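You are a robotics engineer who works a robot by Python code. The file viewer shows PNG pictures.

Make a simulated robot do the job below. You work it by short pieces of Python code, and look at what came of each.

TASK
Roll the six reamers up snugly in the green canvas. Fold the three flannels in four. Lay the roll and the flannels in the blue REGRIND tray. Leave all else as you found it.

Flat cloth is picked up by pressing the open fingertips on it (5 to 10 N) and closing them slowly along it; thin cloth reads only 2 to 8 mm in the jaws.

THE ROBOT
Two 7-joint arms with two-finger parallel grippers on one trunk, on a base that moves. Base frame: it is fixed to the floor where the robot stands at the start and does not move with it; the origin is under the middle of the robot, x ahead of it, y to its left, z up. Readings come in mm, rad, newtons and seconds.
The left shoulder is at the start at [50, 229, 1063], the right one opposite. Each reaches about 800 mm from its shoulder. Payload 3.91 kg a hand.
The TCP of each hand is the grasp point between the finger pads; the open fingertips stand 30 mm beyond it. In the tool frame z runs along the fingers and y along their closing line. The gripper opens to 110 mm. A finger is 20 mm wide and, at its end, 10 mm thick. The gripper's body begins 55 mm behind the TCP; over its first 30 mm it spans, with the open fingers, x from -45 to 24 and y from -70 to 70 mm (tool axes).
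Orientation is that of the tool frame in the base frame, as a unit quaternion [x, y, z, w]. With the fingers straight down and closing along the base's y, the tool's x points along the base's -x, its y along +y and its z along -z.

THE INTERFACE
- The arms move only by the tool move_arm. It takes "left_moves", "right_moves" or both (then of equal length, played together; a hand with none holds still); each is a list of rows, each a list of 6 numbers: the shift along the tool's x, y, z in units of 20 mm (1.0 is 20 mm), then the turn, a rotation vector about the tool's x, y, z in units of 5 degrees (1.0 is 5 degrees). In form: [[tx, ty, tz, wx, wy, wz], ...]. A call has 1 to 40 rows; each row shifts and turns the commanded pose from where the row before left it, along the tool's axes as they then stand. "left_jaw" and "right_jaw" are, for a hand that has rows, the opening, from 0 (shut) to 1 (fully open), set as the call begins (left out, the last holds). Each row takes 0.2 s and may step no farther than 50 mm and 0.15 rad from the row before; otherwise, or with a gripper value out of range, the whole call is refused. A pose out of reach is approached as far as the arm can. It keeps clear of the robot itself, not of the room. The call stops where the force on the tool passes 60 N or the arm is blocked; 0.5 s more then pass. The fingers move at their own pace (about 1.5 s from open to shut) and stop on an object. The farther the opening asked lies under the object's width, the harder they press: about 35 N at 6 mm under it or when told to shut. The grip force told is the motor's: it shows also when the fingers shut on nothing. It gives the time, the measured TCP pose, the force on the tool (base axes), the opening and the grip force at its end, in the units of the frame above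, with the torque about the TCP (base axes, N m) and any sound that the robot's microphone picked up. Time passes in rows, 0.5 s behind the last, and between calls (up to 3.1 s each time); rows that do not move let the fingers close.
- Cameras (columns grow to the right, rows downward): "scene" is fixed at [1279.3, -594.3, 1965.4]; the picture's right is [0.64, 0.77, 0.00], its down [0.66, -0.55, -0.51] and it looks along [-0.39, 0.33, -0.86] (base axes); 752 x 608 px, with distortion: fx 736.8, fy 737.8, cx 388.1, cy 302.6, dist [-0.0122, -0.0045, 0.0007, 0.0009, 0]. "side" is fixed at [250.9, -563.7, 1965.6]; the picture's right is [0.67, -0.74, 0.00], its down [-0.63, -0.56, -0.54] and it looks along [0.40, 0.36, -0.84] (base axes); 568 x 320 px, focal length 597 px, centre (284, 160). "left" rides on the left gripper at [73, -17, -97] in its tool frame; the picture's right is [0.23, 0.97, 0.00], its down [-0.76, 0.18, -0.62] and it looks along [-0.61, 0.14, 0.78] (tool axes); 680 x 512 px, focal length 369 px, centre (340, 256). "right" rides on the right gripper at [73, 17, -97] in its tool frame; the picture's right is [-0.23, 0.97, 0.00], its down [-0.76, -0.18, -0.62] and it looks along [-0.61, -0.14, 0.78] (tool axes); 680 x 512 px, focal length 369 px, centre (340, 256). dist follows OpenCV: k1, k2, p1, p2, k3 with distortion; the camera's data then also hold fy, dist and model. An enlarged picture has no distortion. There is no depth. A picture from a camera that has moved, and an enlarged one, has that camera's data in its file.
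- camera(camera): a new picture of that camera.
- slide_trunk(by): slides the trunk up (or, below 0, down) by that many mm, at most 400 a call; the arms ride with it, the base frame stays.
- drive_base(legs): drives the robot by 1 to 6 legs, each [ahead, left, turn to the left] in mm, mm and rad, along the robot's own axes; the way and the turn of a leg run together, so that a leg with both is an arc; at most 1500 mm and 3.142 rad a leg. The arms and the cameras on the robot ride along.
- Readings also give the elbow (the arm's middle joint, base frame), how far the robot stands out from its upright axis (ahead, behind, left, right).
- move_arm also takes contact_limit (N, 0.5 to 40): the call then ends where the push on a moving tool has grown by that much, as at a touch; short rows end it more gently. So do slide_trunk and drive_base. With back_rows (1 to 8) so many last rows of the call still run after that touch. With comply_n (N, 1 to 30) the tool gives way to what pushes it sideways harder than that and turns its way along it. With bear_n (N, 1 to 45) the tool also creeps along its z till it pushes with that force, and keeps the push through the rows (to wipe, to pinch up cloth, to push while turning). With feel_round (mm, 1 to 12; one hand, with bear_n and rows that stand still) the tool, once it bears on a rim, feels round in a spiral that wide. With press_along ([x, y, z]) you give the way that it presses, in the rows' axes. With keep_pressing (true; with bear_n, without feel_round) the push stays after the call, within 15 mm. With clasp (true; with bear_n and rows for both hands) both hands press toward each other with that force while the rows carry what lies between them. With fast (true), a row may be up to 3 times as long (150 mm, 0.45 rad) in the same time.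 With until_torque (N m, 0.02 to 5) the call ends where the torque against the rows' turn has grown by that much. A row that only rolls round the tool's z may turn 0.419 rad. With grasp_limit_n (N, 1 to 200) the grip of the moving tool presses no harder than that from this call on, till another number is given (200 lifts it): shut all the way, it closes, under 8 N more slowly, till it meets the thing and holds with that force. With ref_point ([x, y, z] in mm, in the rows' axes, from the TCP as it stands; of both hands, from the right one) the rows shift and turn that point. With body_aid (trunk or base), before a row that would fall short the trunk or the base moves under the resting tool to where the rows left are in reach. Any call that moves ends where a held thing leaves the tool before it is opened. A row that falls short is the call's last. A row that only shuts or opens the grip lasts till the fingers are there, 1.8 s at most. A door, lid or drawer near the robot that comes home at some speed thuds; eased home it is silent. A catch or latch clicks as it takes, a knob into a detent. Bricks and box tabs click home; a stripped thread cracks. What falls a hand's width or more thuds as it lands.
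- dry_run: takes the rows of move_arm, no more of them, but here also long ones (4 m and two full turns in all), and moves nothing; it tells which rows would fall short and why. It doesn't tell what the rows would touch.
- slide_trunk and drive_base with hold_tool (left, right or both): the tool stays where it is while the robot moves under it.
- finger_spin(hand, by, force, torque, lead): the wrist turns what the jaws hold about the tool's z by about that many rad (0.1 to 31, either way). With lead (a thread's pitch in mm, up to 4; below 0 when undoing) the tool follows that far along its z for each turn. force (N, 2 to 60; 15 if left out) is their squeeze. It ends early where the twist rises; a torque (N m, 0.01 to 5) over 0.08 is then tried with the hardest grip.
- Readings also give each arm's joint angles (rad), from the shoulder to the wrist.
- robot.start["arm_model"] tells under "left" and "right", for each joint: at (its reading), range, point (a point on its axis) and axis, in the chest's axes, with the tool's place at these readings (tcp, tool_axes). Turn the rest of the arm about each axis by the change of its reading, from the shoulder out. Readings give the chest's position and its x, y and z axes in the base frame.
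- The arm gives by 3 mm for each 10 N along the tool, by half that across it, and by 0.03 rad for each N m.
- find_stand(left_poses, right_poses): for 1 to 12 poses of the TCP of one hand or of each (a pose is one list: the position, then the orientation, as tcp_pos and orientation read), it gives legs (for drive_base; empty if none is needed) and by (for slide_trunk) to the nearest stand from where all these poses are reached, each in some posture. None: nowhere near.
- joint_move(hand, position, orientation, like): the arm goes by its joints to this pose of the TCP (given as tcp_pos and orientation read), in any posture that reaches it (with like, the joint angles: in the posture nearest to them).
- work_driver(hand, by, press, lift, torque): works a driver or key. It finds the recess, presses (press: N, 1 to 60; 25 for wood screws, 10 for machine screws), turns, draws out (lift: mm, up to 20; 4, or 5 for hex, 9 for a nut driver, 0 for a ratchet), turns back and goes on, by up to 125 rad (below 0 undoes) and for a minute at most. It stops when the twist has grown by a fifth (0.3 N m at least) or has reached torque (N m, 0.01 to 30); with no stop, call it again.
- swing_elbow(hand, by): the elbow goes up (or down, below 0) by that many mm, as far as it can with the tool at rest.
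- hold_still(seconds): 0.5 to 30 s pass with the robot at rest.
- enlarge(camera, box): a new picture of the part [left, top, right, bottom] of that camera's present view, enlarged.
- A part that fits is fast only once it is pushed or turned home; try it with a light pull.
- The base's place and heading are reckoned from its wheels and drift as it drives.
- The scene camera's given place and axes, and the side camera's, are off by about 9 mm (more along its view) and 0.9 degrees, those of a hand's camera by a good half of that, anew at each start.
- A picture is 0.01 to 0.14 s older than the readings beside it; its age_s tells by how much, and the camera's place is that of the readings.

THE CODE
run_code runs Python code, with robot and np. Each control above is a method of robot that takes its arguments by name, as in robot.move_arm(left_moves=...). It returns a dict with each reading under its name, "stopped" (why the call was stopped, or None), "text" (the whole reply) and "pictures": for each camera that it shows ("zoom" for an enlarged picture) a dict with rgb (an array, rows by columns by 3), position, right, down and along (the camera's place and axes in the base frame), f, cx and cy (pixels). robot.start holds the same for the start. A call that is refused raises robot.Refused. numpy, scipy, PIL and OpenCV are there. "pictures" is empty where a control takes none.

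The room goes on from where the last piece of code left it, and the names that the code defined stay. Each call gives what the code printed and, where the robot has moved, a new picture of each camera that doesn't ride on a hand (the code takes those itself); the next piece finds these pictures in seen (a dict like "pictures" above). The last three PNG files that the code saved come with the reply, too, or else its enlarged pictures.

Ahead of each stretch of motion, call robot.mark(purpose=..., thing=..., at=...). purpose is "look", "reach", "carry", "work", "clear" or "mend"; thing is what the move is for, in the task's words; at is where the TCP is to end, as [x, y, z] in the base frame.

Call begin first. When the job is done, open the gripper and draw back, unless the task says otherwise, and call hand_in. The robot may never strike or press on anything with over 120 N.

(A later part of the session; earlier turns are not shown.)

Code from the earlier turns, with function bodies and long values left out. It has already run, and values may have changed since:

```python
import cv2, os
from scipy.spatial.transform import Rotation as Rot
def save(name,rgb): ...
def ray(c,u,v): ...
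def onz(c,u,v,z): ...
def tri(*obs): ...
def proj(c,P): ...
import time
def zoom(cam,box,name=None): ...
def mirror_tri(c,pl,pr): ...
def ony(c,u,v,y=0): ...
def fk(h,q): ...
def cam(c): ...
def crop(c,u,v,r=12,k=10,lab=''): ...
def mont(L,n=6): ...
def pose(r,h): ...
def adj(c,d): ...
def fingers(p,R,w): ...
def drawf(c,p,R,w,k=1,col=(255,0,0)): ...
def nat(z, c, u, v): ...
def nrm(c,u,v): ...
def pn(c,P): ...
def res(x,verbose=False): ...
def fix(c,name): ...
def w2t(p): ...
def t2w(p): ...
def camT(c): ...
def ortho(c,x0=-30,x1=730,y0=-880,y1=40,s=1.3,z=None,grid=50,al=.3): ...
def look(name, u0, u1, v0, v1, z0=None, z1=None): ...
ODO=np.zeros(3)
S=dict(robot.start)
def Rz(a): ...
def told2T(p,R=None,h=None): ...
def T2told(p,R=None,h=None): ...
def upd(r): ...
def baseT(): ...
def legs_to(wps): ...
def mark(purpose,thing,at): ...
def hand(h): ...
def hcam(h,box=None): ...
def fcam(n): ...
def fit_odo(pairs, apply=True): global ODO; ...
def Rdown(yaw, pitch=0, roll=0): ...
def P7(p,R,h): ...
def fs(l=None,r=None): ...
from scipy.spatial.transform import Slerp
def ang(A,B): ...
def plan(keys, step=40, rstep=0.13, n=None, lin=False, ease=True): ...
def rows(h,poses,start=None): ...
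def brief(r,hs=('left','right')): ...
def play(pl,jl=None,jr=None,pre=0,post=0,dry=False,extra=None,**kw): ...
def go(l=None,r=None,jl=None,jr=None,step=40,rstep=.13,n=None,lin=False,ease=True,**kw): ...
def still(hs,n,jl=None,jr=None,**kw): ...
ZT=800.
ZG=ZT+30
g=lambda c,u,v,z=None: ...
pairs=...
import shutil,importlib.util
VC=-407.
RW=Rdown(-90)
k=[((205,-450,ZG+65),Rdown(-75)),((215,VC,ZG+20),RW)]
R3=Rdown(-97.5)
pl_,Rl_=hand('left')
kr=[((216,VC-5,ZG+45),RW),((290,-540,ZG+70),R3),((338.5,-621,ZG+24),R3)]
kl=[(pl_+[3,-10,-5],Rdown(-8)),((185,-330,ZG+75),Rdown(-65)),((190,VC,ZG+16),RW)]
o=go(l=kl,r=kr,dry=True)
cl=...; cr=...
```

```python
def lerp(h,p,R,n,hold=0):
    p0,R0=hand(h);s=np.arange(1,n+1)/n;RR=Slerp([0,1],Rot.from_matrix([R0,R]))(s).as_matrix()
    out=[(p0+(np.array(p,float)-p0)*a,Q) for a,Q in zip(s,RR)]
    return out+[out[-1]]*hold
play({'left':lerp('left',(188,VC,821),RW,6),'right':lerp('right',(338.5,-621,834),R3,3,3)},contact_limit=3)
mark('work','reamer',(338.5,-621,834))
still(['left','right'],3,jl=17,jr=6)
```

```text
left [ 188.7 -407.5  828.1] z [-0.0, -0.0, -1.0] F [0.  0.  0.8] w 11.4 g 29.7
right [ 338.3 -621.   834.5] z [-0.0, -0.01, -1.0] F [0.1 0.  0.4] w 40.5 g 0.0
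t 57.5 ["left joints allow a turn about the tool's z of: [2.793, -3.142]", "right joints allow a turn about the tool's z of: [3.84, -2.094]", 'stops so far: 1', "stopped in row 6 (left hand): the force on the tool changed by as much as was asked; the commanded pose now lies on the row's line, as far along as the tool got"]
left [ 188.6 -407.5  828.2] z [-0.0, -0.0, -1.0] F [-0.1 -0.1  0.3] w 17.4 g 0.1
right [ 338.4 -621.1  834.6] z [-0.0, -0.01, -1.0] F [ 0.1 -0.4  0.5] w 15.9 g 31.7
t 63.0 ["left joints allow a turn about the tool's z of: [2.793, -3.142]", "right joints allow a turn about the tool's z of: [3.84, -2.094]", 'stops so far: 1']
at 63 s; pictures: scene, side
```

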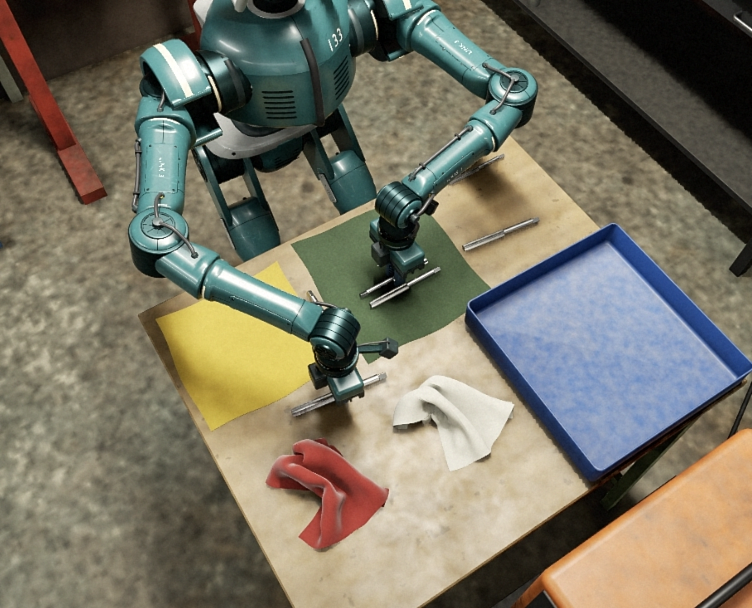

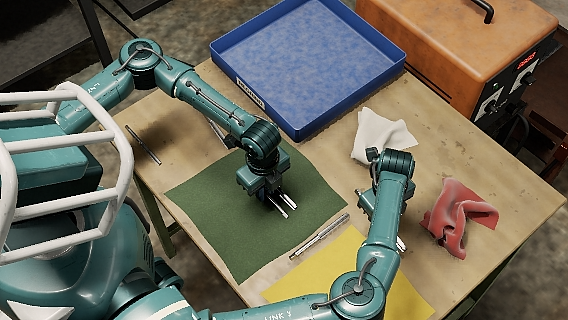

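```python
R1=Rdown(-88.8)
kl=[((187,VC+5,ZG+45),RW),((100,-220,ZG+65),R1),((49,-123,ZG+22),R1)]
kr=[((336,-617,ZG+50),R3),((215,-480,ZG+65),RW),((160,VC,ZG+24),RW)]
o=go(l=kl,r=kr,dry=True)
if 'every row' in o['text']:
    mark('carry','reamer',(160,VC,ZG+5))
    go(l=kl,r=kr)
    cl=hcam('left');cr=hcam('right')
    save('a.png',np.hstack([ortho(cl,-20,120,-230,-30,3.2,ZT+5,10),ortho(cr,110,250,-520,-320,3.2,ZT+10,10)]))
```

```text
11 rows: every row is in reach
left [  48.  -123.5  852.2] z [-0.0, -0.0, -1.0] F [ 0.3 -0.1  0.2] w 17.4 g 0.1
right [ 159.7 -407.1  853.8] z [0.0, -0.0, -1.0] F [-0.3 -0.2 -1.6] w 15.9 g 30.8
t 65.7 ["left joints allow a turn about the tool's z of: [2.443, -3.491]", "right joints allow a turn about the tool's z of: [3.142, -2.793]", 'stops so far: 1']
at 66 s; pictures: scene, side, a.png
```

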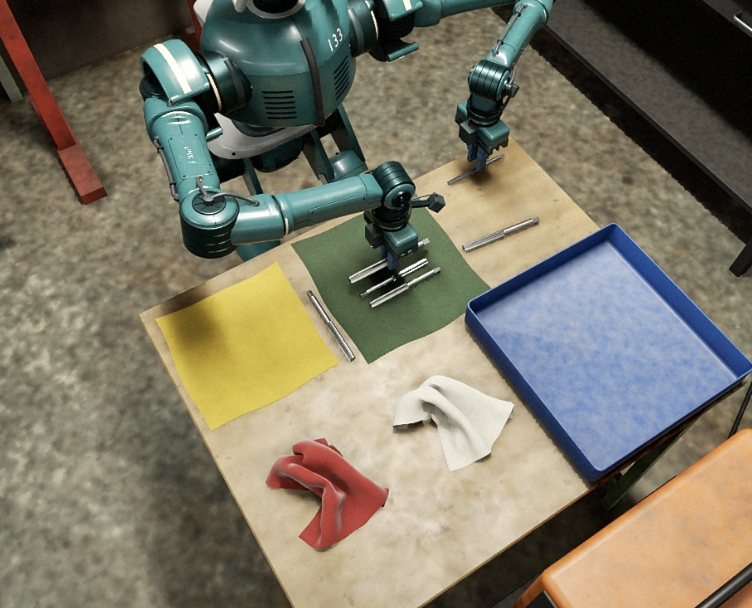

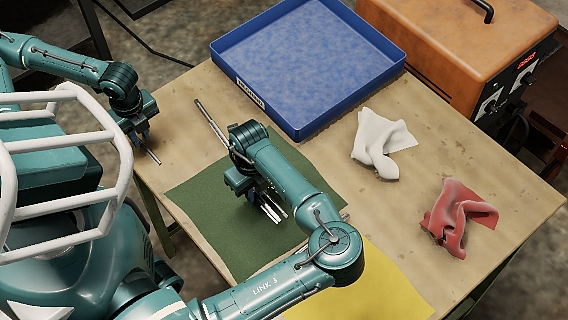

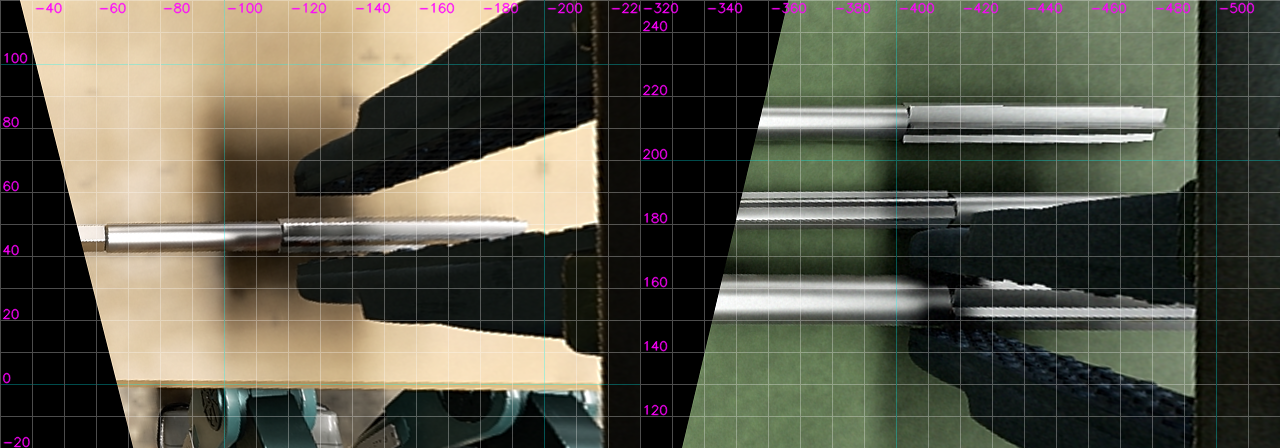

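```python
mark('reach','reamer',(47,-123,828))
play({'left':lerp('left',(47,-123,828),R1,4,2),'right':lerp('right',(158.5,VC,829),RW,6)},jl=34,contact_limit=3.5)
still(['left','right'],3,jl=3,jr=21)
```

```text
left [  47.2 -122.5  828.3] z [-0.0, 0.0, -1.0] F [0.1 0.  0.1] w 34.5 g 0.1
right [ 159.5 -406.8  834.5] z [-0.0, -0.0, -1.0] F [-0.   0.2 -1.8] w 15.9 g 31.1
t 67.7 ["left joints allow a turn about the tool's z of: [2.443, -3.491]", "right joints allow a turn about the tool's z of: [3.142, -2.793]", 'stops so far: 1', "stopped in row 6 (right hand): the force on the tool changed by as much as was asked; the commanded pose now lies on the row's line, as far along as the tool got"]
left [  47.3 -122.5  828.4] z [-0.0, 0.0, -1.0] F [0.4 0.1 0.3] w 10.2 g 26.1
right [ 159.1 -407.7  834.6] z [-0.0, -0.0, -1.0] F [ 0.  -0.1  0.1] w 20.7 g 0.0
t 68.8 ["left joints allow a turn about the tool's z of: [2.443, -3.491]", "right joints allow a turn about the tool's z of: [3.142, -2.793]", 'stops so far: 1']
at 69 s; pictures: scene, side
```

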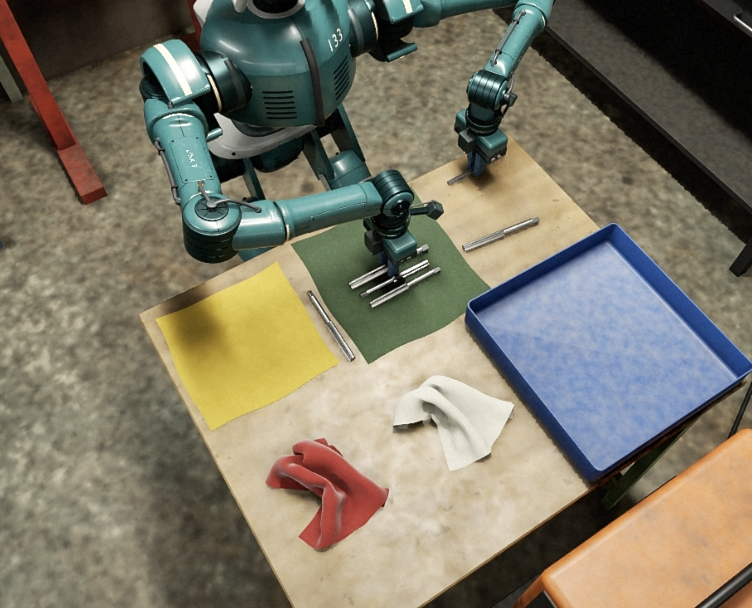

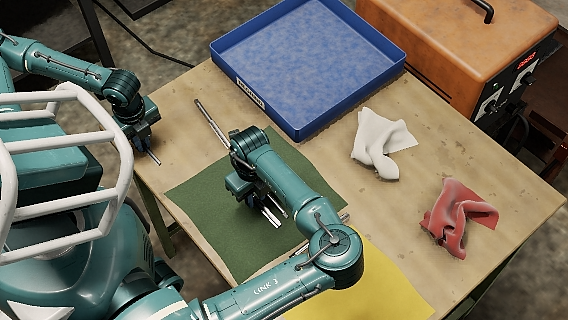

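```python
R4=Rdown(-1)
kr=[((160,VC-4,ZG+45),RW),((195,-535,ZG+62),Rdown(-40)),((211,-567,ZG+26),R4)]
kl=[((49,-126,ZG+35),R1),((110,-320,ZG+55),RW),((133,VC,ZG+18),RW)]
o=go(l=kl,r=kr,dry=True)
if 'every row' in o['text']:
    mark('carry','reamer',(133,VC,ZG))
    go(l=kl,r=kr)
    cl=hcam('left');cr=hcam('right')
    save('a.png',np.hstack([ortho(cl,90,230,-520,-320,3.2,ZT+8,10),ortho(cr,160,300,-670,-470,3.2,ZT+8,10)]))
```

```text
15 rows: every row is in reach
left [ 133.  -406.9  848.1] z [-0.0, 0.01, -1.0] F [ 0.4  0.1 -0.6] w 10.2 g 26.0
right [ 212.2 -566.1  855.3] z [-0.0, 0.01, -1.0] F [ 0.2 -0.1  0.6] w 20.7 g 0.1
t 72.3 ["left joints allow a turn about the tool's z of: [2.967, -2.967]", "right joints allow a turn about the tool's z of: [5.061, -0.873]", 'stops so far: 1']
at 72 s; pictures: scene, side, a.png
```

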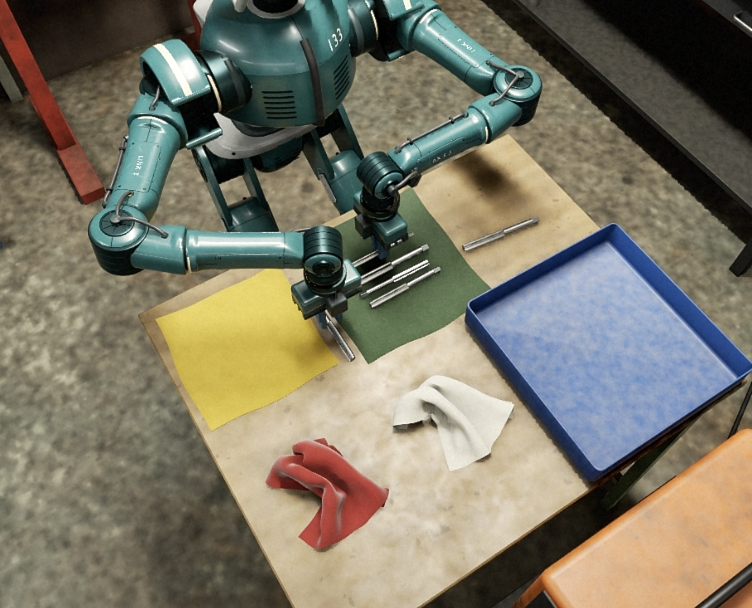

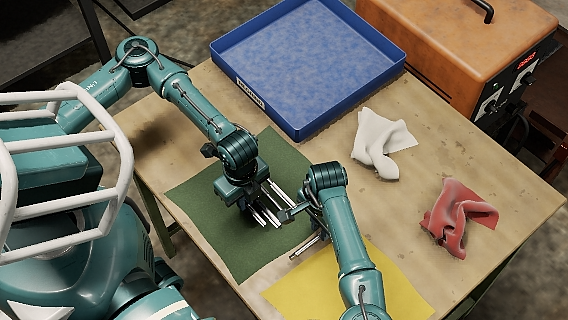

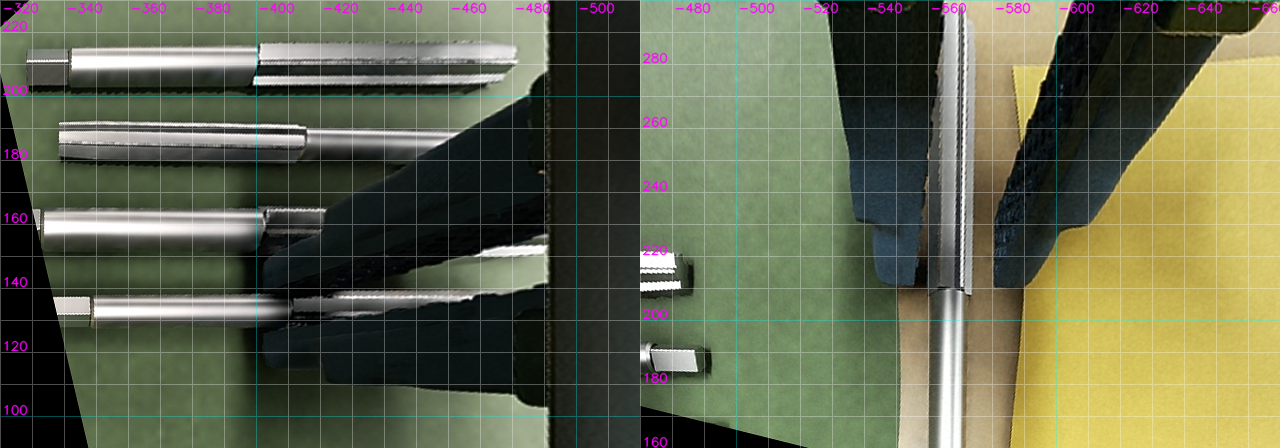

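```python
mark('reach','reamer',(211,-566.5,835))
play({'right':lerp('right',(211,-566.5,835),R4,4,1),'left':lerp('left',(131.5,VC,824),RW,5)},jr=26,contact_limit=3)
still(['left','right'],3,jl=15.5,jr=5)
```

```text
right [ 210.8 -566.9  834.8] z [-0.01, -0.0, -1.0] F [-0.   0.1  0.3] w 25.8 g 0.1
left [ 131.5 -407.4  827.9] z [-0.0, -0.0, -1.0] F [0.3 0.  0.8] w 10.2 g 26.2
t 74.0 ["left joints allow a turn about the tool's z of: [2.967, -3.142]", "right joints allow a turn about the tool's z of: [5.061, -0.873]", 'stops so far: 1', "stopped in row 5 (left hand): the force on the tool changed by as much as was asked; the commanded pose now lies on the row's line, as far along as the tool got"]
left [ 131.4 -407.4  828. ] z [-0.0, -0.0, -1.0] F [ 0.2 -0.3  0.3] w 15.3 g 0.1
right [ 210.8 -566.9  834.9] z [-0.01, -0.0, -1.0] F [0.2 0.3 0.5] w 13.5 g 27.8
t 74.9 ["left joints allow a turn about the tool's z of: [2.967, -3.142]", "right joints allow a turn about the tool's z of: [5.061, -0.873]", 'stops so far: 1']
at 75 s; pictures: scene, side
```

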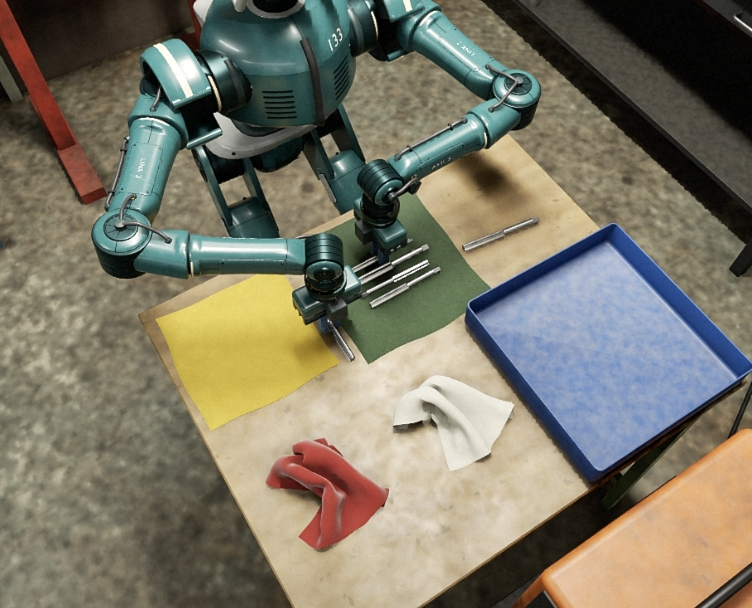

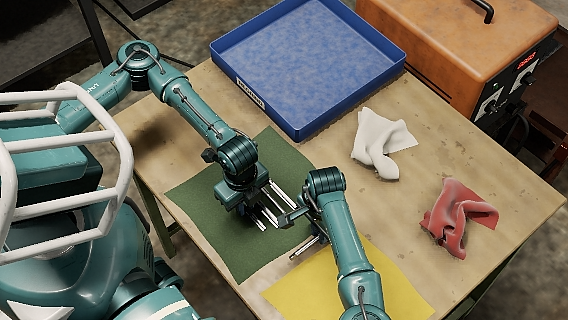

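```python
R2=Rdown(-96.7)
kl=[((131,VC+4,ZG+45),RW),((190,-230,ZG+62),R2),((209,-178,ZG+24),R2)]
kr=[((209,-566,ZG+50),Rdown(-5)),((130,-470,ZG+62),Rdown(-65)),((106,VC,ZG+22),RW)]
o=go(l=kl,r=kr,dry=True)
if 'every row' in o['text']:
    mark('carry','reamer',(106,VC,ZG+5))
    go(l=kl,r=kr)
    cl=hcam('left');cr=hcam('right')
    save('a.png',np.hstack([ortho(cl,140,280,-280,-80,3.2,ZT+6,10),ortho(cr,60,200,-520,-320,3.2,ZT+9,10)]))
```

```text
15 rows: every row is in reach
left [ 208.5 -177.1  853.7] z [0.01, -0.0, -1.0] F [0.  0.  0.2] w 15.3 g 0.0
right [ 106.2 -407.1  852.3] z [0.0, 0.0, -1.0] F [-0.   0.1 -1.2] w 13.5 g 28.0
t 78.5 ["left joints allow a turn about the tool's z of: [2.094, -3.665]", "right joints allow a turn about the tool's z of: [2.967, -2.967]", 'stops so far: 1']
at 78 s; pictures: scene, side, a.png
```

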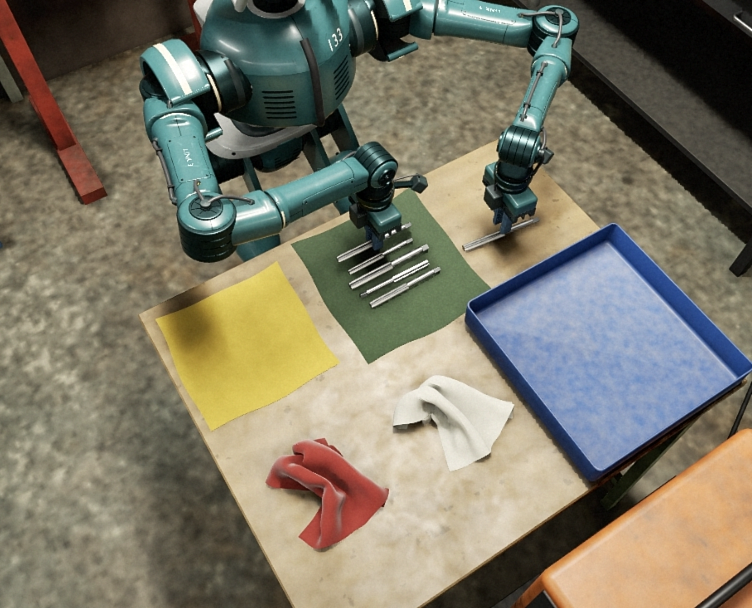

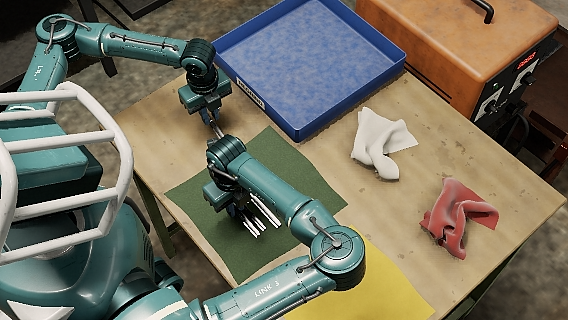

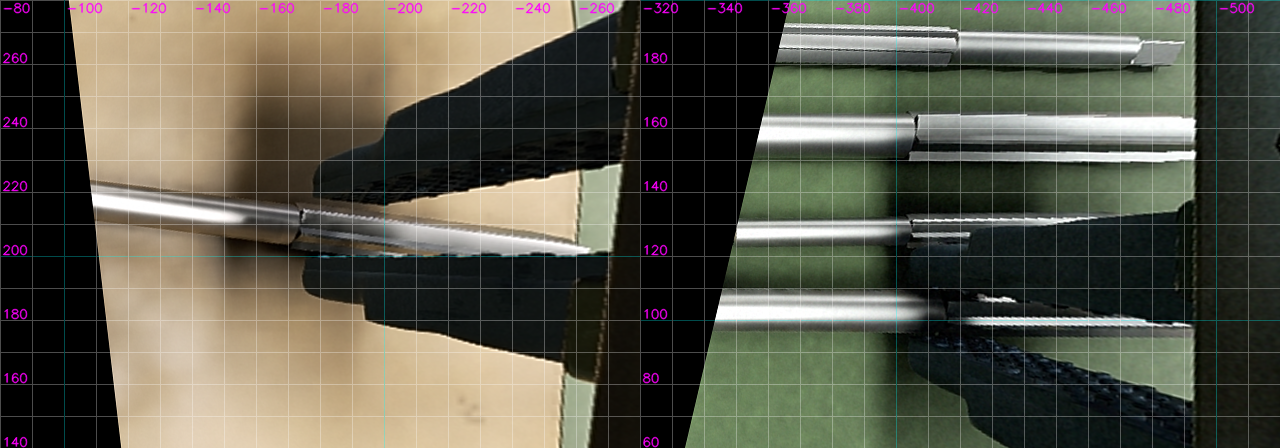

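```python
mark('reach','reamer',(208.5,-177,828.5))
play({'left':lerp('left',(208.5,-177,828.5),R2,5,1),'right':lerp('right',(103,VC,830),RW,6)},jl=38,contact_limit=3.5)
still(['left','right'],3,jl=5,jr=19)
```

```text
left [ 208.1 -177.3  829.9] z [-0.0, 0.0, -1.0] F [ 0.3 -0.1  0.2] w 38.4 g 0.0
right [ 103.3 -406.6  834.9] z [-0.0, 0.0, -1.0] F [ 0.1 -0.2  0.7] w 13.5 g 28.1
t 80.3 ["left joints allow a turn about the tool's z of: [2.094, -3.665]", "right joints allow a turn about the tool's z of: [2.793, -2.967]", 'stops so far: 1', "stopped in row 6 (right hand): the force on the tool changed by as much as was asked; the commanded pose now lies on the row's line, as far along as the tool got"]
left [ 208.1 -177.3  830.1] z [-0.0, 0.0, -1.0] F [0.3 0.1 0.4] w 14.7 g 34.9
right [ 103.3 -406.6  834.9] z [-0.0, 0.0, -1.0] F [-0.1 -0.   0.2] w 18.6 g 0.1
t 81.5 ["left joints allow a turn about the tool's z of: [2.094, -3.665]", "right joints allow a turn about the tool's z of: [2.793, -2.967]", 'stops so far: 1']
at 82 s; pictures: scene, side
```

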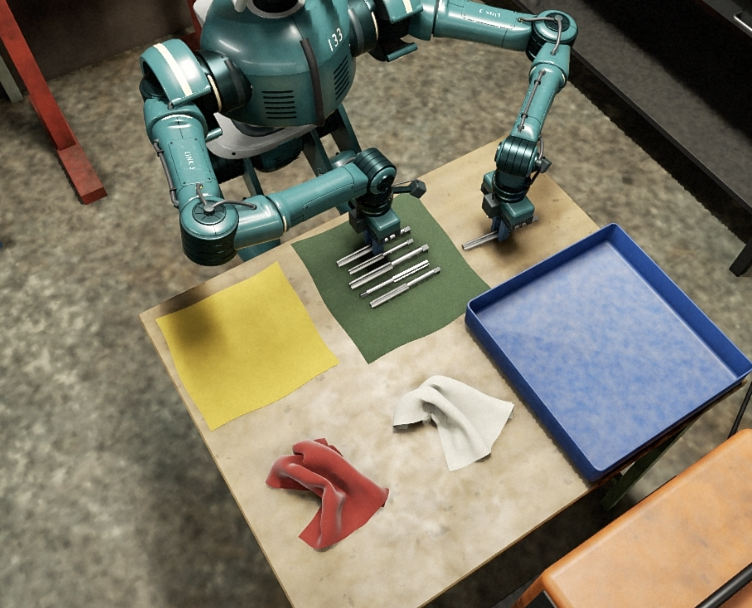

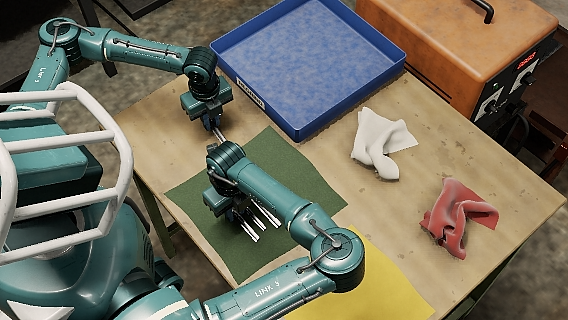

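```python
src='''
import numpy as np, cv2
class Sim:
    def __init__(s,c=.022,mu_t=.6,mu_c=.6,mu_r=.6,mu_f=1.2,mu_rr=.4,rods=None,N=61,L=.3,x0=.02):
        s.N=N;s.l=L/(N-1);s.rc=.001
        rods=rods or [(.075,.0147),(.103,.0135),(.128,.0102),(.158,.0159),(.186,.0114),(.21,.0126)]
        s.nr=6;n=N+6;s.n=n
        s.P=np.zeros((n+16+2,2));s.V=np.zeros_like(s.P)
        s.P[:N,0]=x0+np.arange(N)*s.l;s.P[:N,1]=s.rc
        s.r=np.r_[np.full(N,s.rc),[d/2 for _,d in rods]]
        s.P[N:n]=[(x,d/2+2*s.rc) for x,d in rods]
        mr=7850*np.pi*s.r[N:]**2*.16*.85
        s.m=np.r_[np.full(N,.004),mr];s.w=np.r_[np.full(N,.3/N),mr*9.81]
        s.I=.5*mr*s.r[N:]**2*2;s.om=np.zeros(n+18);s.kb=(.3/L)*c**3/s.l
        s.P[-2:]=[(-1,-.01),(1,-.01)]
        A=list(range(N-1))+list(range(N,n))+[n+2*i for i in range(8)]+[n+16]
        B=list(range(1,N))+list(range(N,n))+[n+2*i+1 for i in range(8)]+[n+17]
        s.A=np.array(A);s.B=np.array(B);s.R=np.r_[np.full(N-1,s.rc),s.r[N:],[.005,.007]*4,.01]
        M=len(A);s.mask=np.ones((n,M),bool);s.mu=np.zeros((n,M))
        i,j=np.meshgrid(np.arange(N),np.arange(N-1),indexing='ij');s.mask[:N,:N-1]=abs(i-j-.5)>1.6
        s.mask[:N,N-1:N+5]=False;s.mask[N:,N-1:N+5]=np.triu(np.ones((6,6),bool),1)
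        s.mu[:N,:N-1]=mu_c;s.mu[N:,:N-1]=mu_r;s.mu[N:,N-1:N+5]=mu_rr;s.mu[:,N+5:-1]=mu_f;s.mu[:,-1]=mu_t
        s.mem=np.zeros((n,M));s.H=np.array([[0,.5,0,.1],[0,.5,0,.1]],float);s.wc=np.array([.1,.1]);s.fg=np.zeros(2);s.fh=np.zeros((2,2));s.fmax=35.
        s.P[n:n+16]=s.fing();s.shots=[];s.pin=None
    def fing(s):
        out=np.zeros((2,8,2));ya=np.array([-.005,-.005,-.007,-.007,.005,.005,.007,.007]);za=np.array([.005,.085,.027,.085]*2);sg=np.sign(ya)
        for h in(0,1):
            x,z,t,w=s.H[h];c,sn=np.cos(t),np.sin(t);y=ya+sg*w/2
            out[h,:,0]=x+y*c+za*sn;out[h,:,1]=z-y*sn+za*c
        return out.reshape(16,2)
    def run(s,T,f0=None,f1=None,w=(None,None),pinf=None,dt=1.5e-4):
        N,n=s.N,s.n;P,V=s.P,s.V;K=int(T/dt);nt=len(P)
        for h in(0,1):
            if w[h] is not None: s.wc[h]=w[h]
        for k in range(K):
            a=(k+1)/K
            if k%5==0:
                for h,f in enumerate((f0,f1)):
                    if f: s.H[h,:3]=f(min(1,(k+5)/K))
                    s.H[h,3]+=5*dt*np.clip((np.clip(6000*(s.wc[h]-s.H[h,3]),-s.fmax,35)+s.fg[h])/250,-.07,.07)
                V[n:n+16]=(s.fing()-P[n:n+16])/(5*dt)
            if k%25==0:
                pa=P[s.A];d=P[s.B]-pa;q=P[:n,None]-pa;t=np.clip((q*d).sum(2)/((d*d).sum(1)+1e-12),0,1)
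                near=(np.linalg.norm(q-t[...,None]*d,axis=2)<s.r[:,None]+s.R+.0015)&s.mask
                if k: s.mem[:]=0;s.mem[I,J]=mem
                I,J=np.nonzero(near);mem=s.mem[I,J];IA=s.A[J];IB=s.B[J];rr=s.r[I]+s.R[J];mu=s.mu[I,J];ri=s.r[I];rj=s.R[J];idx=np.r_[I,IA,IB]
                kk=np.where((I<N)&(J<N-1),1.5e4,2.5e4)
            pa=P[IA];d=P[IB]-pa;q=P[I]-pa;t=np.clip((q[:,0]*d[:,0]+q[:,1]*d[:,1])/(d[:,0]**2+d[:,1]**2+1e-12),0,1)
            ex=q[:,0]-t*d[:,0];ey=q[:,1]-t*d[:,1];ds=np.sqrt(ex*ex+ey*ey)+1e-12;ex/=ds;ey/=ds
            v=V[I]-V[IA]*(1-t)[:,None]-V[IB]*t[:,None];pen=rr-ds
            fn=np.maximum(kk*pen-3*(v[:,0]*ex+v[:,1]*ey),0)*(pen>0)
            vt=-v[:,0]*ey+v[:,1]*ex-s.om[I]*ri-s.om[IA]*rj
            lim=mu*fn;mem=np.clip(mem-1e4*vt*dt,-lim,lim);ft=np.clip(mem-2*vt,-lim,lim)
            fx=fn*ex-ft*ey;fy=fn*ey+ft*ex
            F=np.stack([np.bincount(idx,np.concatenate([f,-f*(1-t),-f*t]),nt) for f in(fx,fy)],1)
            tq=np.bincount(I,-ft*ri,nt)+np.bincount(IA,-ft*rj,nt)
            e=P[1:N]-P[:N-1];le=np.sqrt(e[:,0]**2+e[:,1]**2);e=e/le[:,None];dv=V[1:N]-V[:N-1]
            th=np.arctan2(e[:-1,0]*e[1:,1]-e[:-1,1]*e[1:,0],e[:-1,0]*e[1:,0]+e[:-1,1]*e[1:,1])
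            Mo=np.concatenate([[0],s.kb*th,[0]]);sh=(Mo[1:]-Mo[:-1])/le
            ax=-4e4*(le-s.l)-3*(dv[:,0]*e[:,0]+dv[:,1]*e[:,1])
            f=np.stack([ax*e[:,0]-sh*e[:,1],ax*e[:,1]+sh*e[:,0]],1);F[1:N]+=f;F[:N-1]-=f
            if pinf:
                if k%5==0: tg=np.array(pinf(a))
                F[s.pin]+=np.clip(2e3*(tg-P[s.pin]),-15,15)-2*V[s.pin]
            F[:n,1]-=s.w
            V[:n]+=dt*(F[:n]/s.m[:,None]-4*V[:n]);s.om[N:n]+=dt*(tq[N:n]/s.I-20*s.om[N:n]);P+=dt*V
            if k%5==4:
                for h in(0,1):
                    g=F[n+8*h:n+8*h+8];c,sn=np.cos(s.H[h,2]),np.sin(s.H[h,2]);y=g[:,0]*c-g[:,1]*sn
                    s.fg[h]=(y[4:].sum()-y[:4].sum())/2;s.fh[h]=g.sum(0)
    def cen(s): return s.P[s.N:s.n].mean(0)
    def turns(s):
        d=s.P[:s.N]-s.cen();return abs(np.diff(np.unwrap(np.arctan2(d[:,1],d[:,0]))).sum())/2/np.pi
    def shot(s,lab='',k=1700,W=300,Hh=160):
        im=np.full((Hh,W,3),255,np.uint8);cx=s.cen()[0]
        T=lambda p:(int(((p[0]-cx)*k+W/2)*8),int((Hh-8-p[1]*k)*8))
        cv2.line(im,(0,Hh-8),(W,Hh-8),(150,120,60),1)
        for j in range(s.N+5,s.N+13): cv2.line(im,T(s.P[s.A[j]]),T(s.P[s.B[j]]),(90,130,230) if j<s.N+9 else (240,170,90),int(2*s.R[j]*k),cv2.LINE_AA,3)
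        for i in range(s.N,s.n): cv2.circle(im,T(s.P[i]),int(s.r[i]*k*8),(120,120,120),-1,cv2.LINE_AA,3)
        for i in range(s.N-1): cv2.line(im,T(s.P[i]),T(s.P[i+1]),(0,130,0) if i>3 else (255,0,0),1,cv2.LINE_AA,3)
        cv2.putText(im,'%s x%.0f t%.2f'%(lab,cx*1e3,s.turns()),(2,12),0,.42,(0,0,0),1,cv2.LINE_AA);cv2.rectangle(im,(0,0),(W,Hh),(0,0,0));s.shots.append(im)
def seg(*pts):
    p=np.array(pts,float);t=np.linspace(0,1,len(p))
    return lambda a:[np.interp(a,t,p[:,i]) for i in range(p.shape[1])]
'''
open('rsim.py','w').write(src)
import sys;sys.path.insert(0,os.getcwd())
import rsim,copy,importlib;importlib.reload(rsim)
from rsim import Sim,seg
t0=time.time();SS={}
for c in(.018,.035):
    s=Sim(c=c);s.run(.1);s.pin=2
    s.run(.6,pinf=seg((.03,.001),(.045,.028),(.075,.04)));s.shot('lift')
    s.run(1.2,pinf=seg((.075,.04),(.16,.04)));s.shot('over')
    s.run(1.2,pinf=seg((.16,.04),(.2,.035),(.238,.012)));s.shot('down');s.pin=None
    s.run(.6);s.shot('free');SS[c]=s;print(s.P[s.N:s.n].T*1e3,s.P[0]*1e3)
print(time.time()-t0)
save('a.png',mont(SS[.018].shots+SS[.035].shots,4))
```

```text
[[146.  160.9 172.9 185.9 199.4 211.4]
 [  9.2   8.7   7.    9.8   7.6   8.2]] [231.5   4.3]
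[[146.5 160.9 173.1 185.9 199.4 211.4]
 [  9.2   8.7   7.    9.8   7.6   8.2]] [195.9  15.2]
9.027228355407715
at 82 s; pictures: a.png
```

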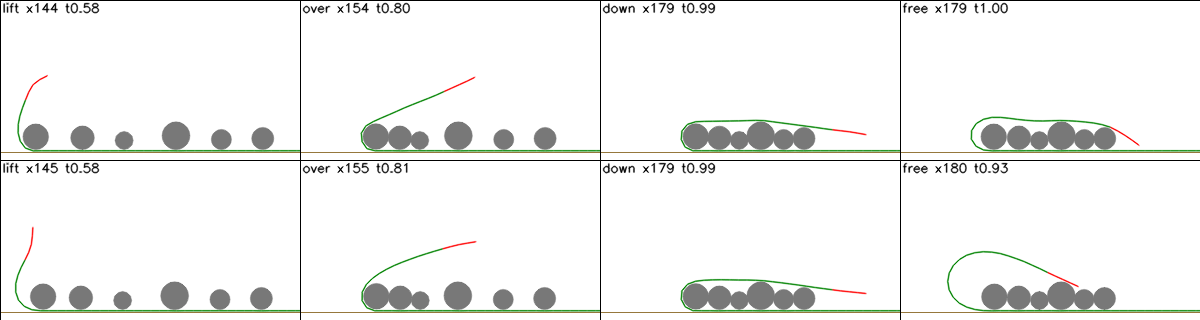

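```python
rad=np.radians
def prep(c,hem=.242,**kw):
    s=Sim(c=c,**kw);s.run(.1);s.pin=2
    s.run(.6,pinf=seg((.03,.001),(.045,.028),(.075,.04)))
    s.run(1.0,pinf=seg((.075,.04),(.16,.04)))
    s.run(1.0,pinf=seg((.16,.04),(.2,.035),(hem,.008)));s.hem=hem
    return s
def gather(s,w=.04,fr=.5):
    X=s.P[s.N:s.n,0];xr=X.min()-.011;xf=X.max()+.011;w0=xf-xr;xm=(xr+xf)/2
    s.H[0]=(xm,.04,0,w0);s.wc[0]=w0;s.P[s.n:s.n+16]=s.fing()
    pf=seg((s.hem,.008),(s.hem-.004,.004))
    s.run(.6,seg((xm,.04,0),(xm,.0045,0)),pinf=pf);s.shot('on')
    s.run(.3,seg((xm,.0045,0),(xm,.0045,0)),w=(w0-.008,None));s.pin=None
    # close, rear finger at rest
    K=12
    for i in range(K):
        wn=w0-.008-(w0-.008-w)*(i+1)/K
        s.run(.1,seg(s.H[0,:3].copy(),(xr+.004+max(wn,s.H[0,3]-.007)/2,.0045,0)),w=(wn-.003,None))
        if i in(3,7): s.shot('sq w%.0f'%(s.H[0,3]*1e3))
    s.run(.2);s.shot('sq w%.0f'%(s.H[0,3]*1e3))
PS={}
t0=time.time();sh=[]
for c in(.018,.035):
    PS[c]=prep(c);s=copy.deepcopy(PS[c]);gather(s);sh+=s.shots;SS[c]=s
print(time.time()-t0)
save('a.png',mont(sh,4))
```

```text
11.144182682037354
at 82 s; pictures: a.png
```

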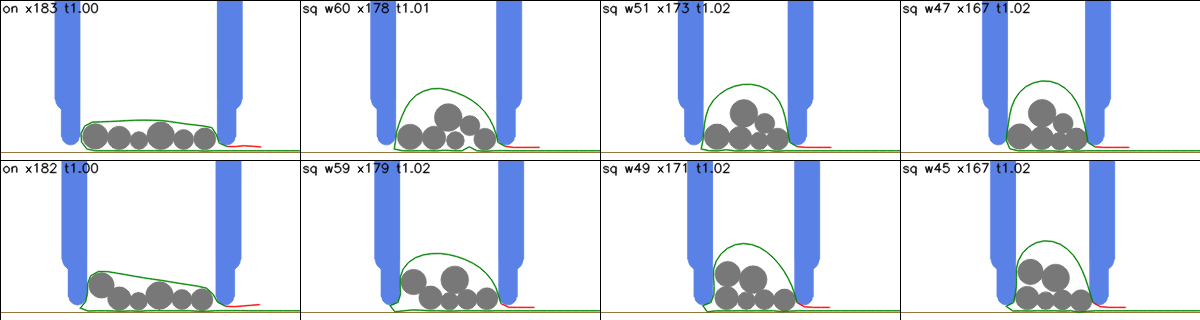

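```python
def hpose(cx,cz,t,d): # fingertip d beyond the centre
    return (cx-d*np.sin(t),cz-d*np.cos(t),t)
def czmin(t,d,w,clr=.004): return d*np.cos(t)+(w/2+.005)*abs(np.sin(t))+.005*(1-np.cos(t))+clr
def stroke(s,h,t1,d,adv=.02,T=1.2,clr=.003,hold=None):
    x,z,t0,w=s.H[h];cx=x+d*np.sin(t0);cz=z+d*np.cos(t0)
    def f(a):
        t=t0+(t1-t0)*a;return hpose(cx+adv*(t-t0),max(czmin(t,d,w,clr),cz+(.019-cz)*a),t,d)
    s.run(T,*((f,None) if h==0 else (None,f)))
def withdraw(s,h,dw=.008,L=.05):
    x,z,t,w=s.H[h];ww=[None,None];ww[h]=w+dw
    f=seg((x,z,t),(x-dw/2*np.cos(t),z+dw/2*np.sin(t),t));s.run(.2,*((f,None) if h==0 else (None,f)),w=ww)
    x,z,t,w=s.H[h];f=seg((x,z,t),(x+L*np.sin(t),z+L*np.cos(t),t));s.run(.6,*((f,None) if h==0 else (None,f)))
    s.H[h,1]=.5;s.P[s.n:s.n+16]=s.fing()
def regrip(s,h,t,d=.014,op=.075):
    c=s.cen();ww=[None,None]
    def fz(w): return max(czmin(t,d,w,.003),c[1])
    # centre so that the lower finger clears the table
    e=np.array([np.cos(t),-np.sin(t)]);a=np.array([np.sin(t),np.cos(t)])
    y=(s.P[s.N:s.n]-c)@e;lo=(y-s.r[s.N:]).min()-.008;hi=(y+s.r[s.N:]).max()+.008;op=hi-lo
    tip=c+e*(lo+hi)/2-a*d;low=tip[1]-(op/2+.005)*abs(np.sin(t))+.005*np.cos(t)-.005
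    if low<.003: tip=tip+a*(.003-low)/a[1]
    s.H[h]=(*(tip+a*.04),t,op);s.wc[h]=op;s.P[s.n:s.n+16]=s.fing()
    f=seg((*(tip+a*.04),t),(*tip,t));s.run(.4,*((f,None) if h==0 else (None,f)))
    ww[h]=.028;s.run(.8,w=ww)
    return (c-tip)@a
def trial(c,mode,t1=55,tb=-25,nst=4,wq=.03):
    s=copy.deepcopy(PS[c]);gather(s,wq);s.shots=s.shots[-1:];d=.016;h=0
    for i in range(nst):
        stroke(s,h,rad(t1),d);s.shot('turn')
        if mode=='one':
            withdraw(s,h);s.run(.2);s.shot('free');d=regrip(s,h,rad(tb))
        else:
            d=regrip(s,1-h,rad(tb));s.shot('both');withdraw(s,h);h=1-h
        s.shot('grip w%.0f'%(s.H[h,3]*1e3))
    return s
t0=time.time()
A=[trial(.018,'one',tb=-10,nst=3),trial(.018,'two',nst=3)]
print(time.time()-t0)
save('a.png',mont(A[0].shots+A[1].shots,5))
```

```text
26.024015426635742
at 82 s; pictures: a.png
```

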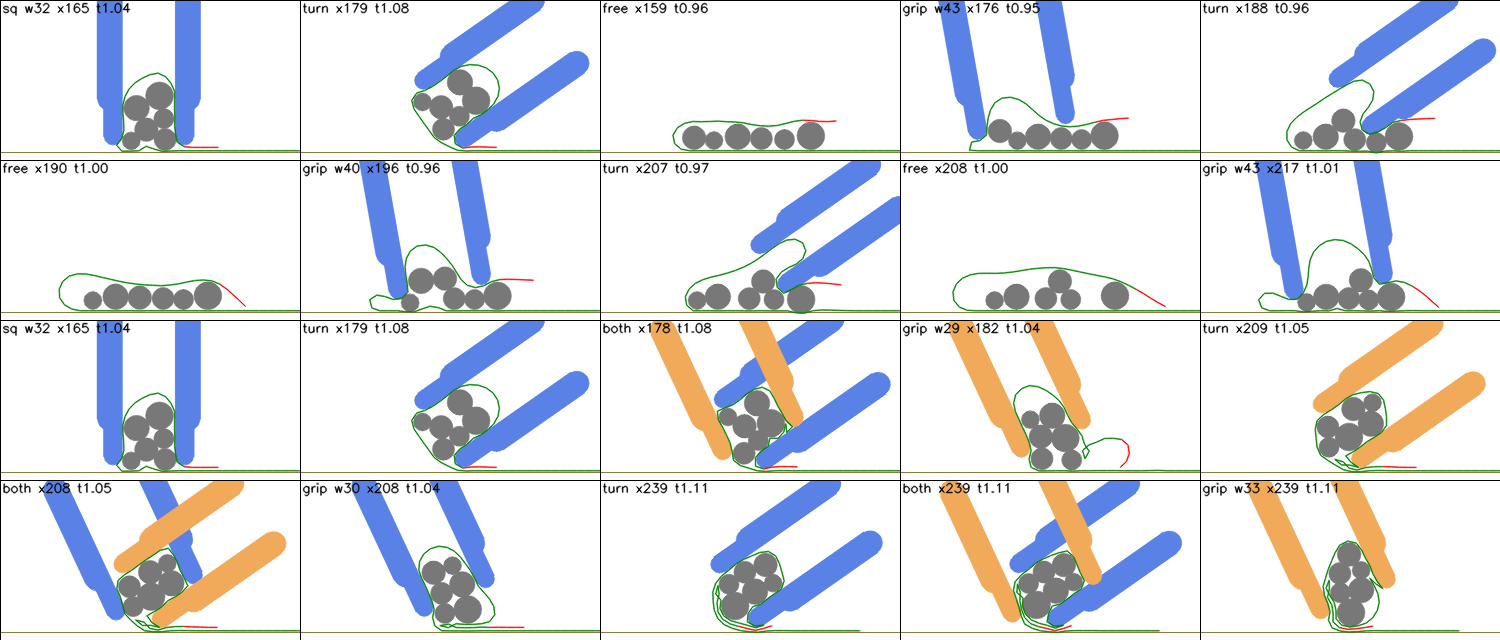

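```python
def flip(s,h,lift=.02,t1=55,fw=.025,d=.016):
    x,z,t0,w=s.H[h];cx=x+d*np.sin(t0);cz=z+d*np.cos(t0);t1=rad(t1)
    zc=czmin(t1,d,w,.003)
    K=[(cx,cz,t0),(cx+.004,czmin(t1*.5,d,w,.003)+.002,t1*.5),(cx,zc+lift*.4,t1*.9),(cx-.004,zc+lift,t1),(cx+fw*.6,zc+lift*.55,t1),(cx+fw,zc,t1)]
    for i in range(5):
        f=seg(K[i],K[i+1]);s.run(.45,lambda a:hpose(*f(a),d))
        if i==2: s.shot('up')
    s.shot('down')
def trial2(c,hem,lift,**kw):
    key=(c,hem,tuple(kw.items()))
    if key not in PS: PS[key]=prep(c,hem,**kw)
    s=copy.deepcopy(PS[key]);gather(s,.03);s.shots=s.shots[-1:]
    flip(s,0,lift);s2=copy.deepcopy(s);withdraw(s2,0);s2.run(.4);s2.shot('free');s.shots.append(s2.shots[-1])
    d=regrip(s,1,rad(-25));withdraw(s,0);stroke(s,1,rad(55),d);s.shot('2nd')
    return s
t0=time.time()
A=[trial2(.018,.242,.012),trial2(.035,.242,.012),trial2(.018,.255,.024),trial2(.035,.255,.024),trial2(.012,.242,.012,mu_c=.9,mu_r=.9,mu_rr=.7)]
print(time.time()-t0)
save('a.png',mont(sum([a.shots for a in A],[]),5))
```

```text
78.44556760787964
at 82 s; pictures: a.png
```

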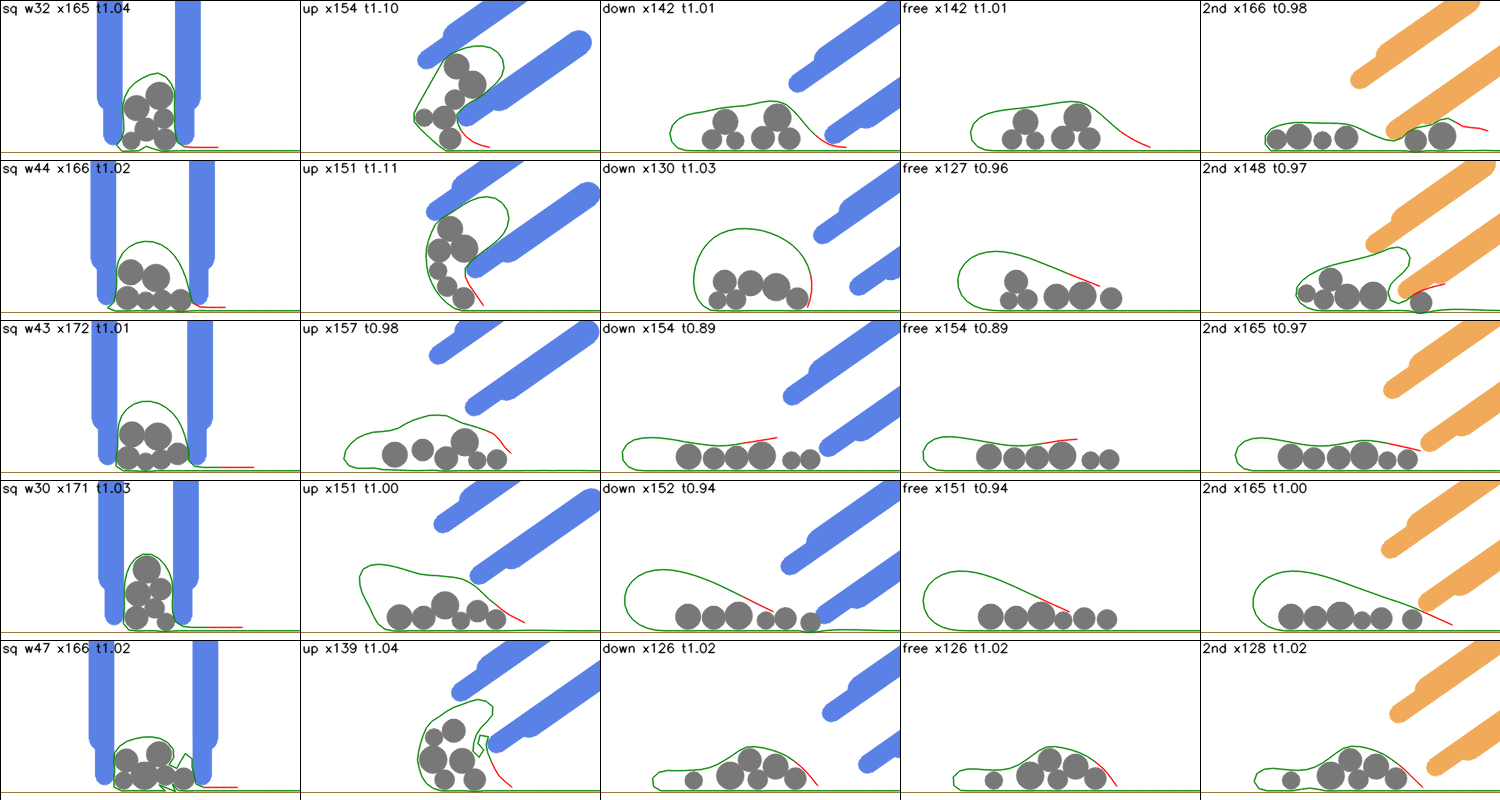

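```python
def vanish(s,h,dw=.004):
    x,z,t,w=s.H[h];ww=[None,None];ww[h]=w+dw
    f=seg((x,z,t),(x-dw/2*np.cos(t),z+dw/2*np.sin(t),t));s.run(.3,*((f,None) if h==0 else (None,f)),w=ww)
    s.H[h,1]=.5;s.P[s.n:s.n+16]=s.fing();s.run(.6)
def tip(s,h,t1=60,fw=.0,T=1.2,clr=.0045):
    # turn about the front fingertip, which slides by fw
    x,z,t0,w=s.H[h];xf=x+w/2*np.cos(t0)
    def f(a):
        t=t0+(rad(t1)-t0)*a;w=s.H[h,3];zt=clr+.005*(np.sin(t)+1-np.cos(t))
        return (xf+fw*a-w/2*np.cos(t),zt+w/2*np.sin(t),t)
    s.run(T,*((f,None) if h==0 else (None,f)))
def vgrip(s,w=.036,back=True):
    X=s.P[s.N:s.n,0];xr=X.min()-.016;xf=X.max()+.016;w0=xf-xr;xm=(xr+xf)/2
    s.H[0]=(xm,.05,0,w0);s.wc[0]=w0;s.P[s.n:s.n+16]=s.fing()
    s.run(.4,seg((xm,.05,0),(xm,.0055,0)));K=7
    for i in range(K):
        wn=w0-(w0-w)*(i+1)/K
        s.run(.12,seg(s.H[0,:3].copy(),(xr+.006+max(wn,s.H[0,3]-.008)/2 if back else xm,.0055,0)),w=(wn,None))
    s.run(.1)
def trial3(c,hem,wq=.036,fw=0,t1=60,**kw):
    key=(c,hem,tuple(kw.items()))
    if key not in PS: PS[key]=prep(c,hem,**kw)
    s=copy.deepcopy(PS[key]);gather(s,wq);s.shots=s.shots[-1:]
    tip(s,0,t1,fw);s.shot('tip');vanish(s,0);s.shot('free')
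    vgrip(s);tip(s,0,t1,fw);s.shot('tip2');vanish(s,0);s.shot('free2')
    return s
t0=time.time()
A=[trial3(.018,.242,.04),trial3(.035,.242,.04),trial3(.018,.228,.04),trial3(.035,.228,.04),trial3(.012,.242,.04,mu_c=.9,mu_r=.9,mu_rr=.7)]
print(time.time()-t0)
save('a.png',mont(sum([a.shots for a in A],[]),5))
```

```text
57.49527549743652
at 82 s; pictures: a.png
```

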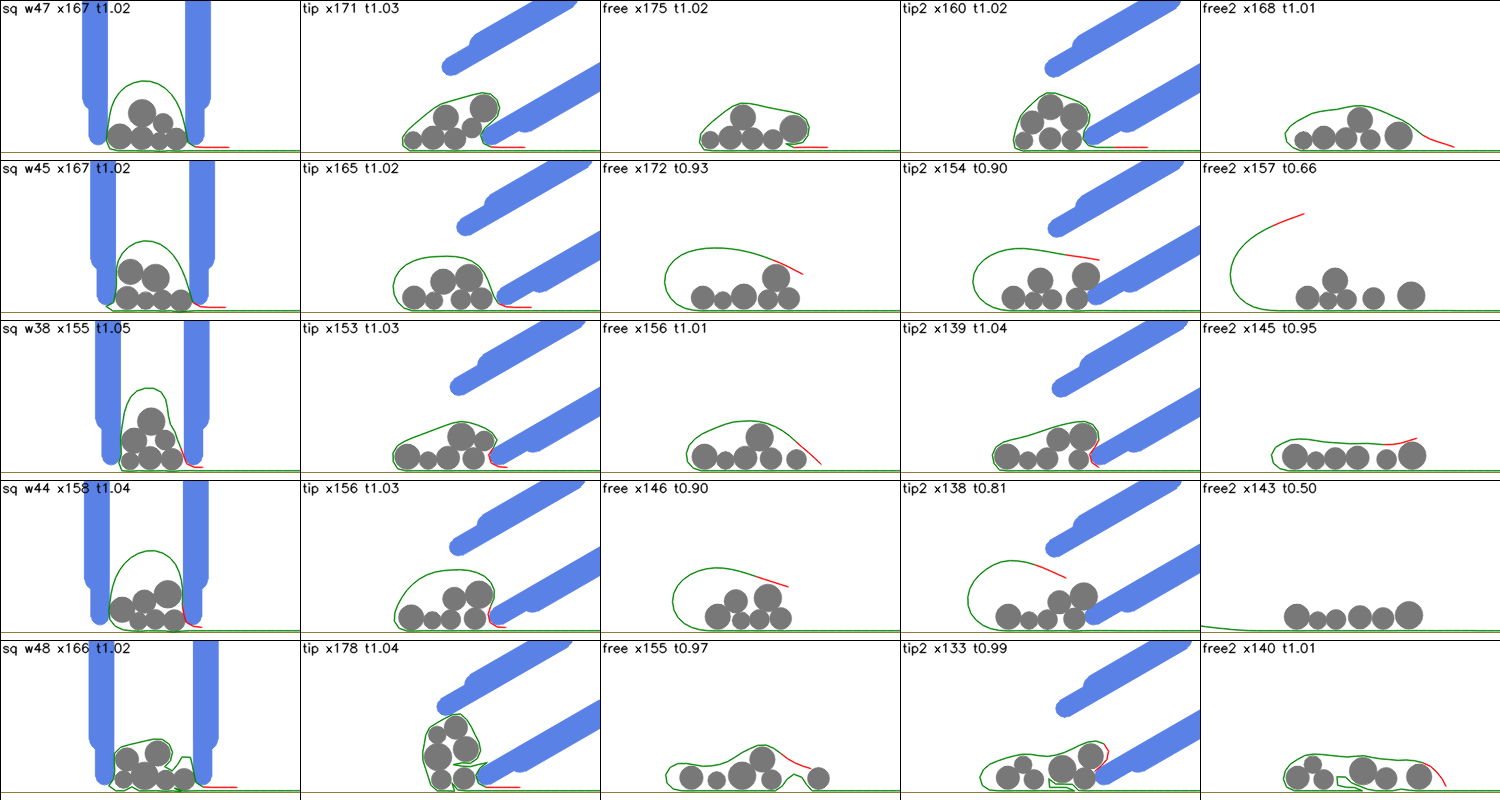

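```python
kr=[((103,VC-4,ZG+45),RW),((75,-560,ZG+58),RW),((55,-585,ZG+55),RW)]
kl=[((210,-180,ZG+35),R2),((236,-360,ZG+50),RW),((241,VC,ZG+18),RW)]
o=go(l=kl,r=kr,dry=True)
if 'every row' in o['text']:
    mark('carry','reamer',(241,VC,ZG+2))
    go(l=kl,r=kr)
    cl=hcam('left')
    save('a.png',np.hstack([ortho(cl,80,280,-520,-320,3.2,ZT+4,10),ortho(look('scene',60,300,-540,-280),80,280,-520,-320,3.2,ZT+7,10)]))
```

```text
9 rows: every row is in reach
left [ 240.4 -406.9  846.8] z [0.0, 0.0, -1.0] F [ 0.2  0.  -1.4] w 14.7 g 35.5
right [  54.9 -584.6  884.9] z [-0.0, -0.0, -1.0] F [0.1 0.1 0.3] w 18.6 g 0.1
t 83.8 ["left joints allow a turn about the tool's z of: [2.618, -3.316]", "right joints allow a turn about the tool's z of: [3.142, -2.793]", 'stops so far: 1']
at 84 s; pictures: scene, side, a.png
```

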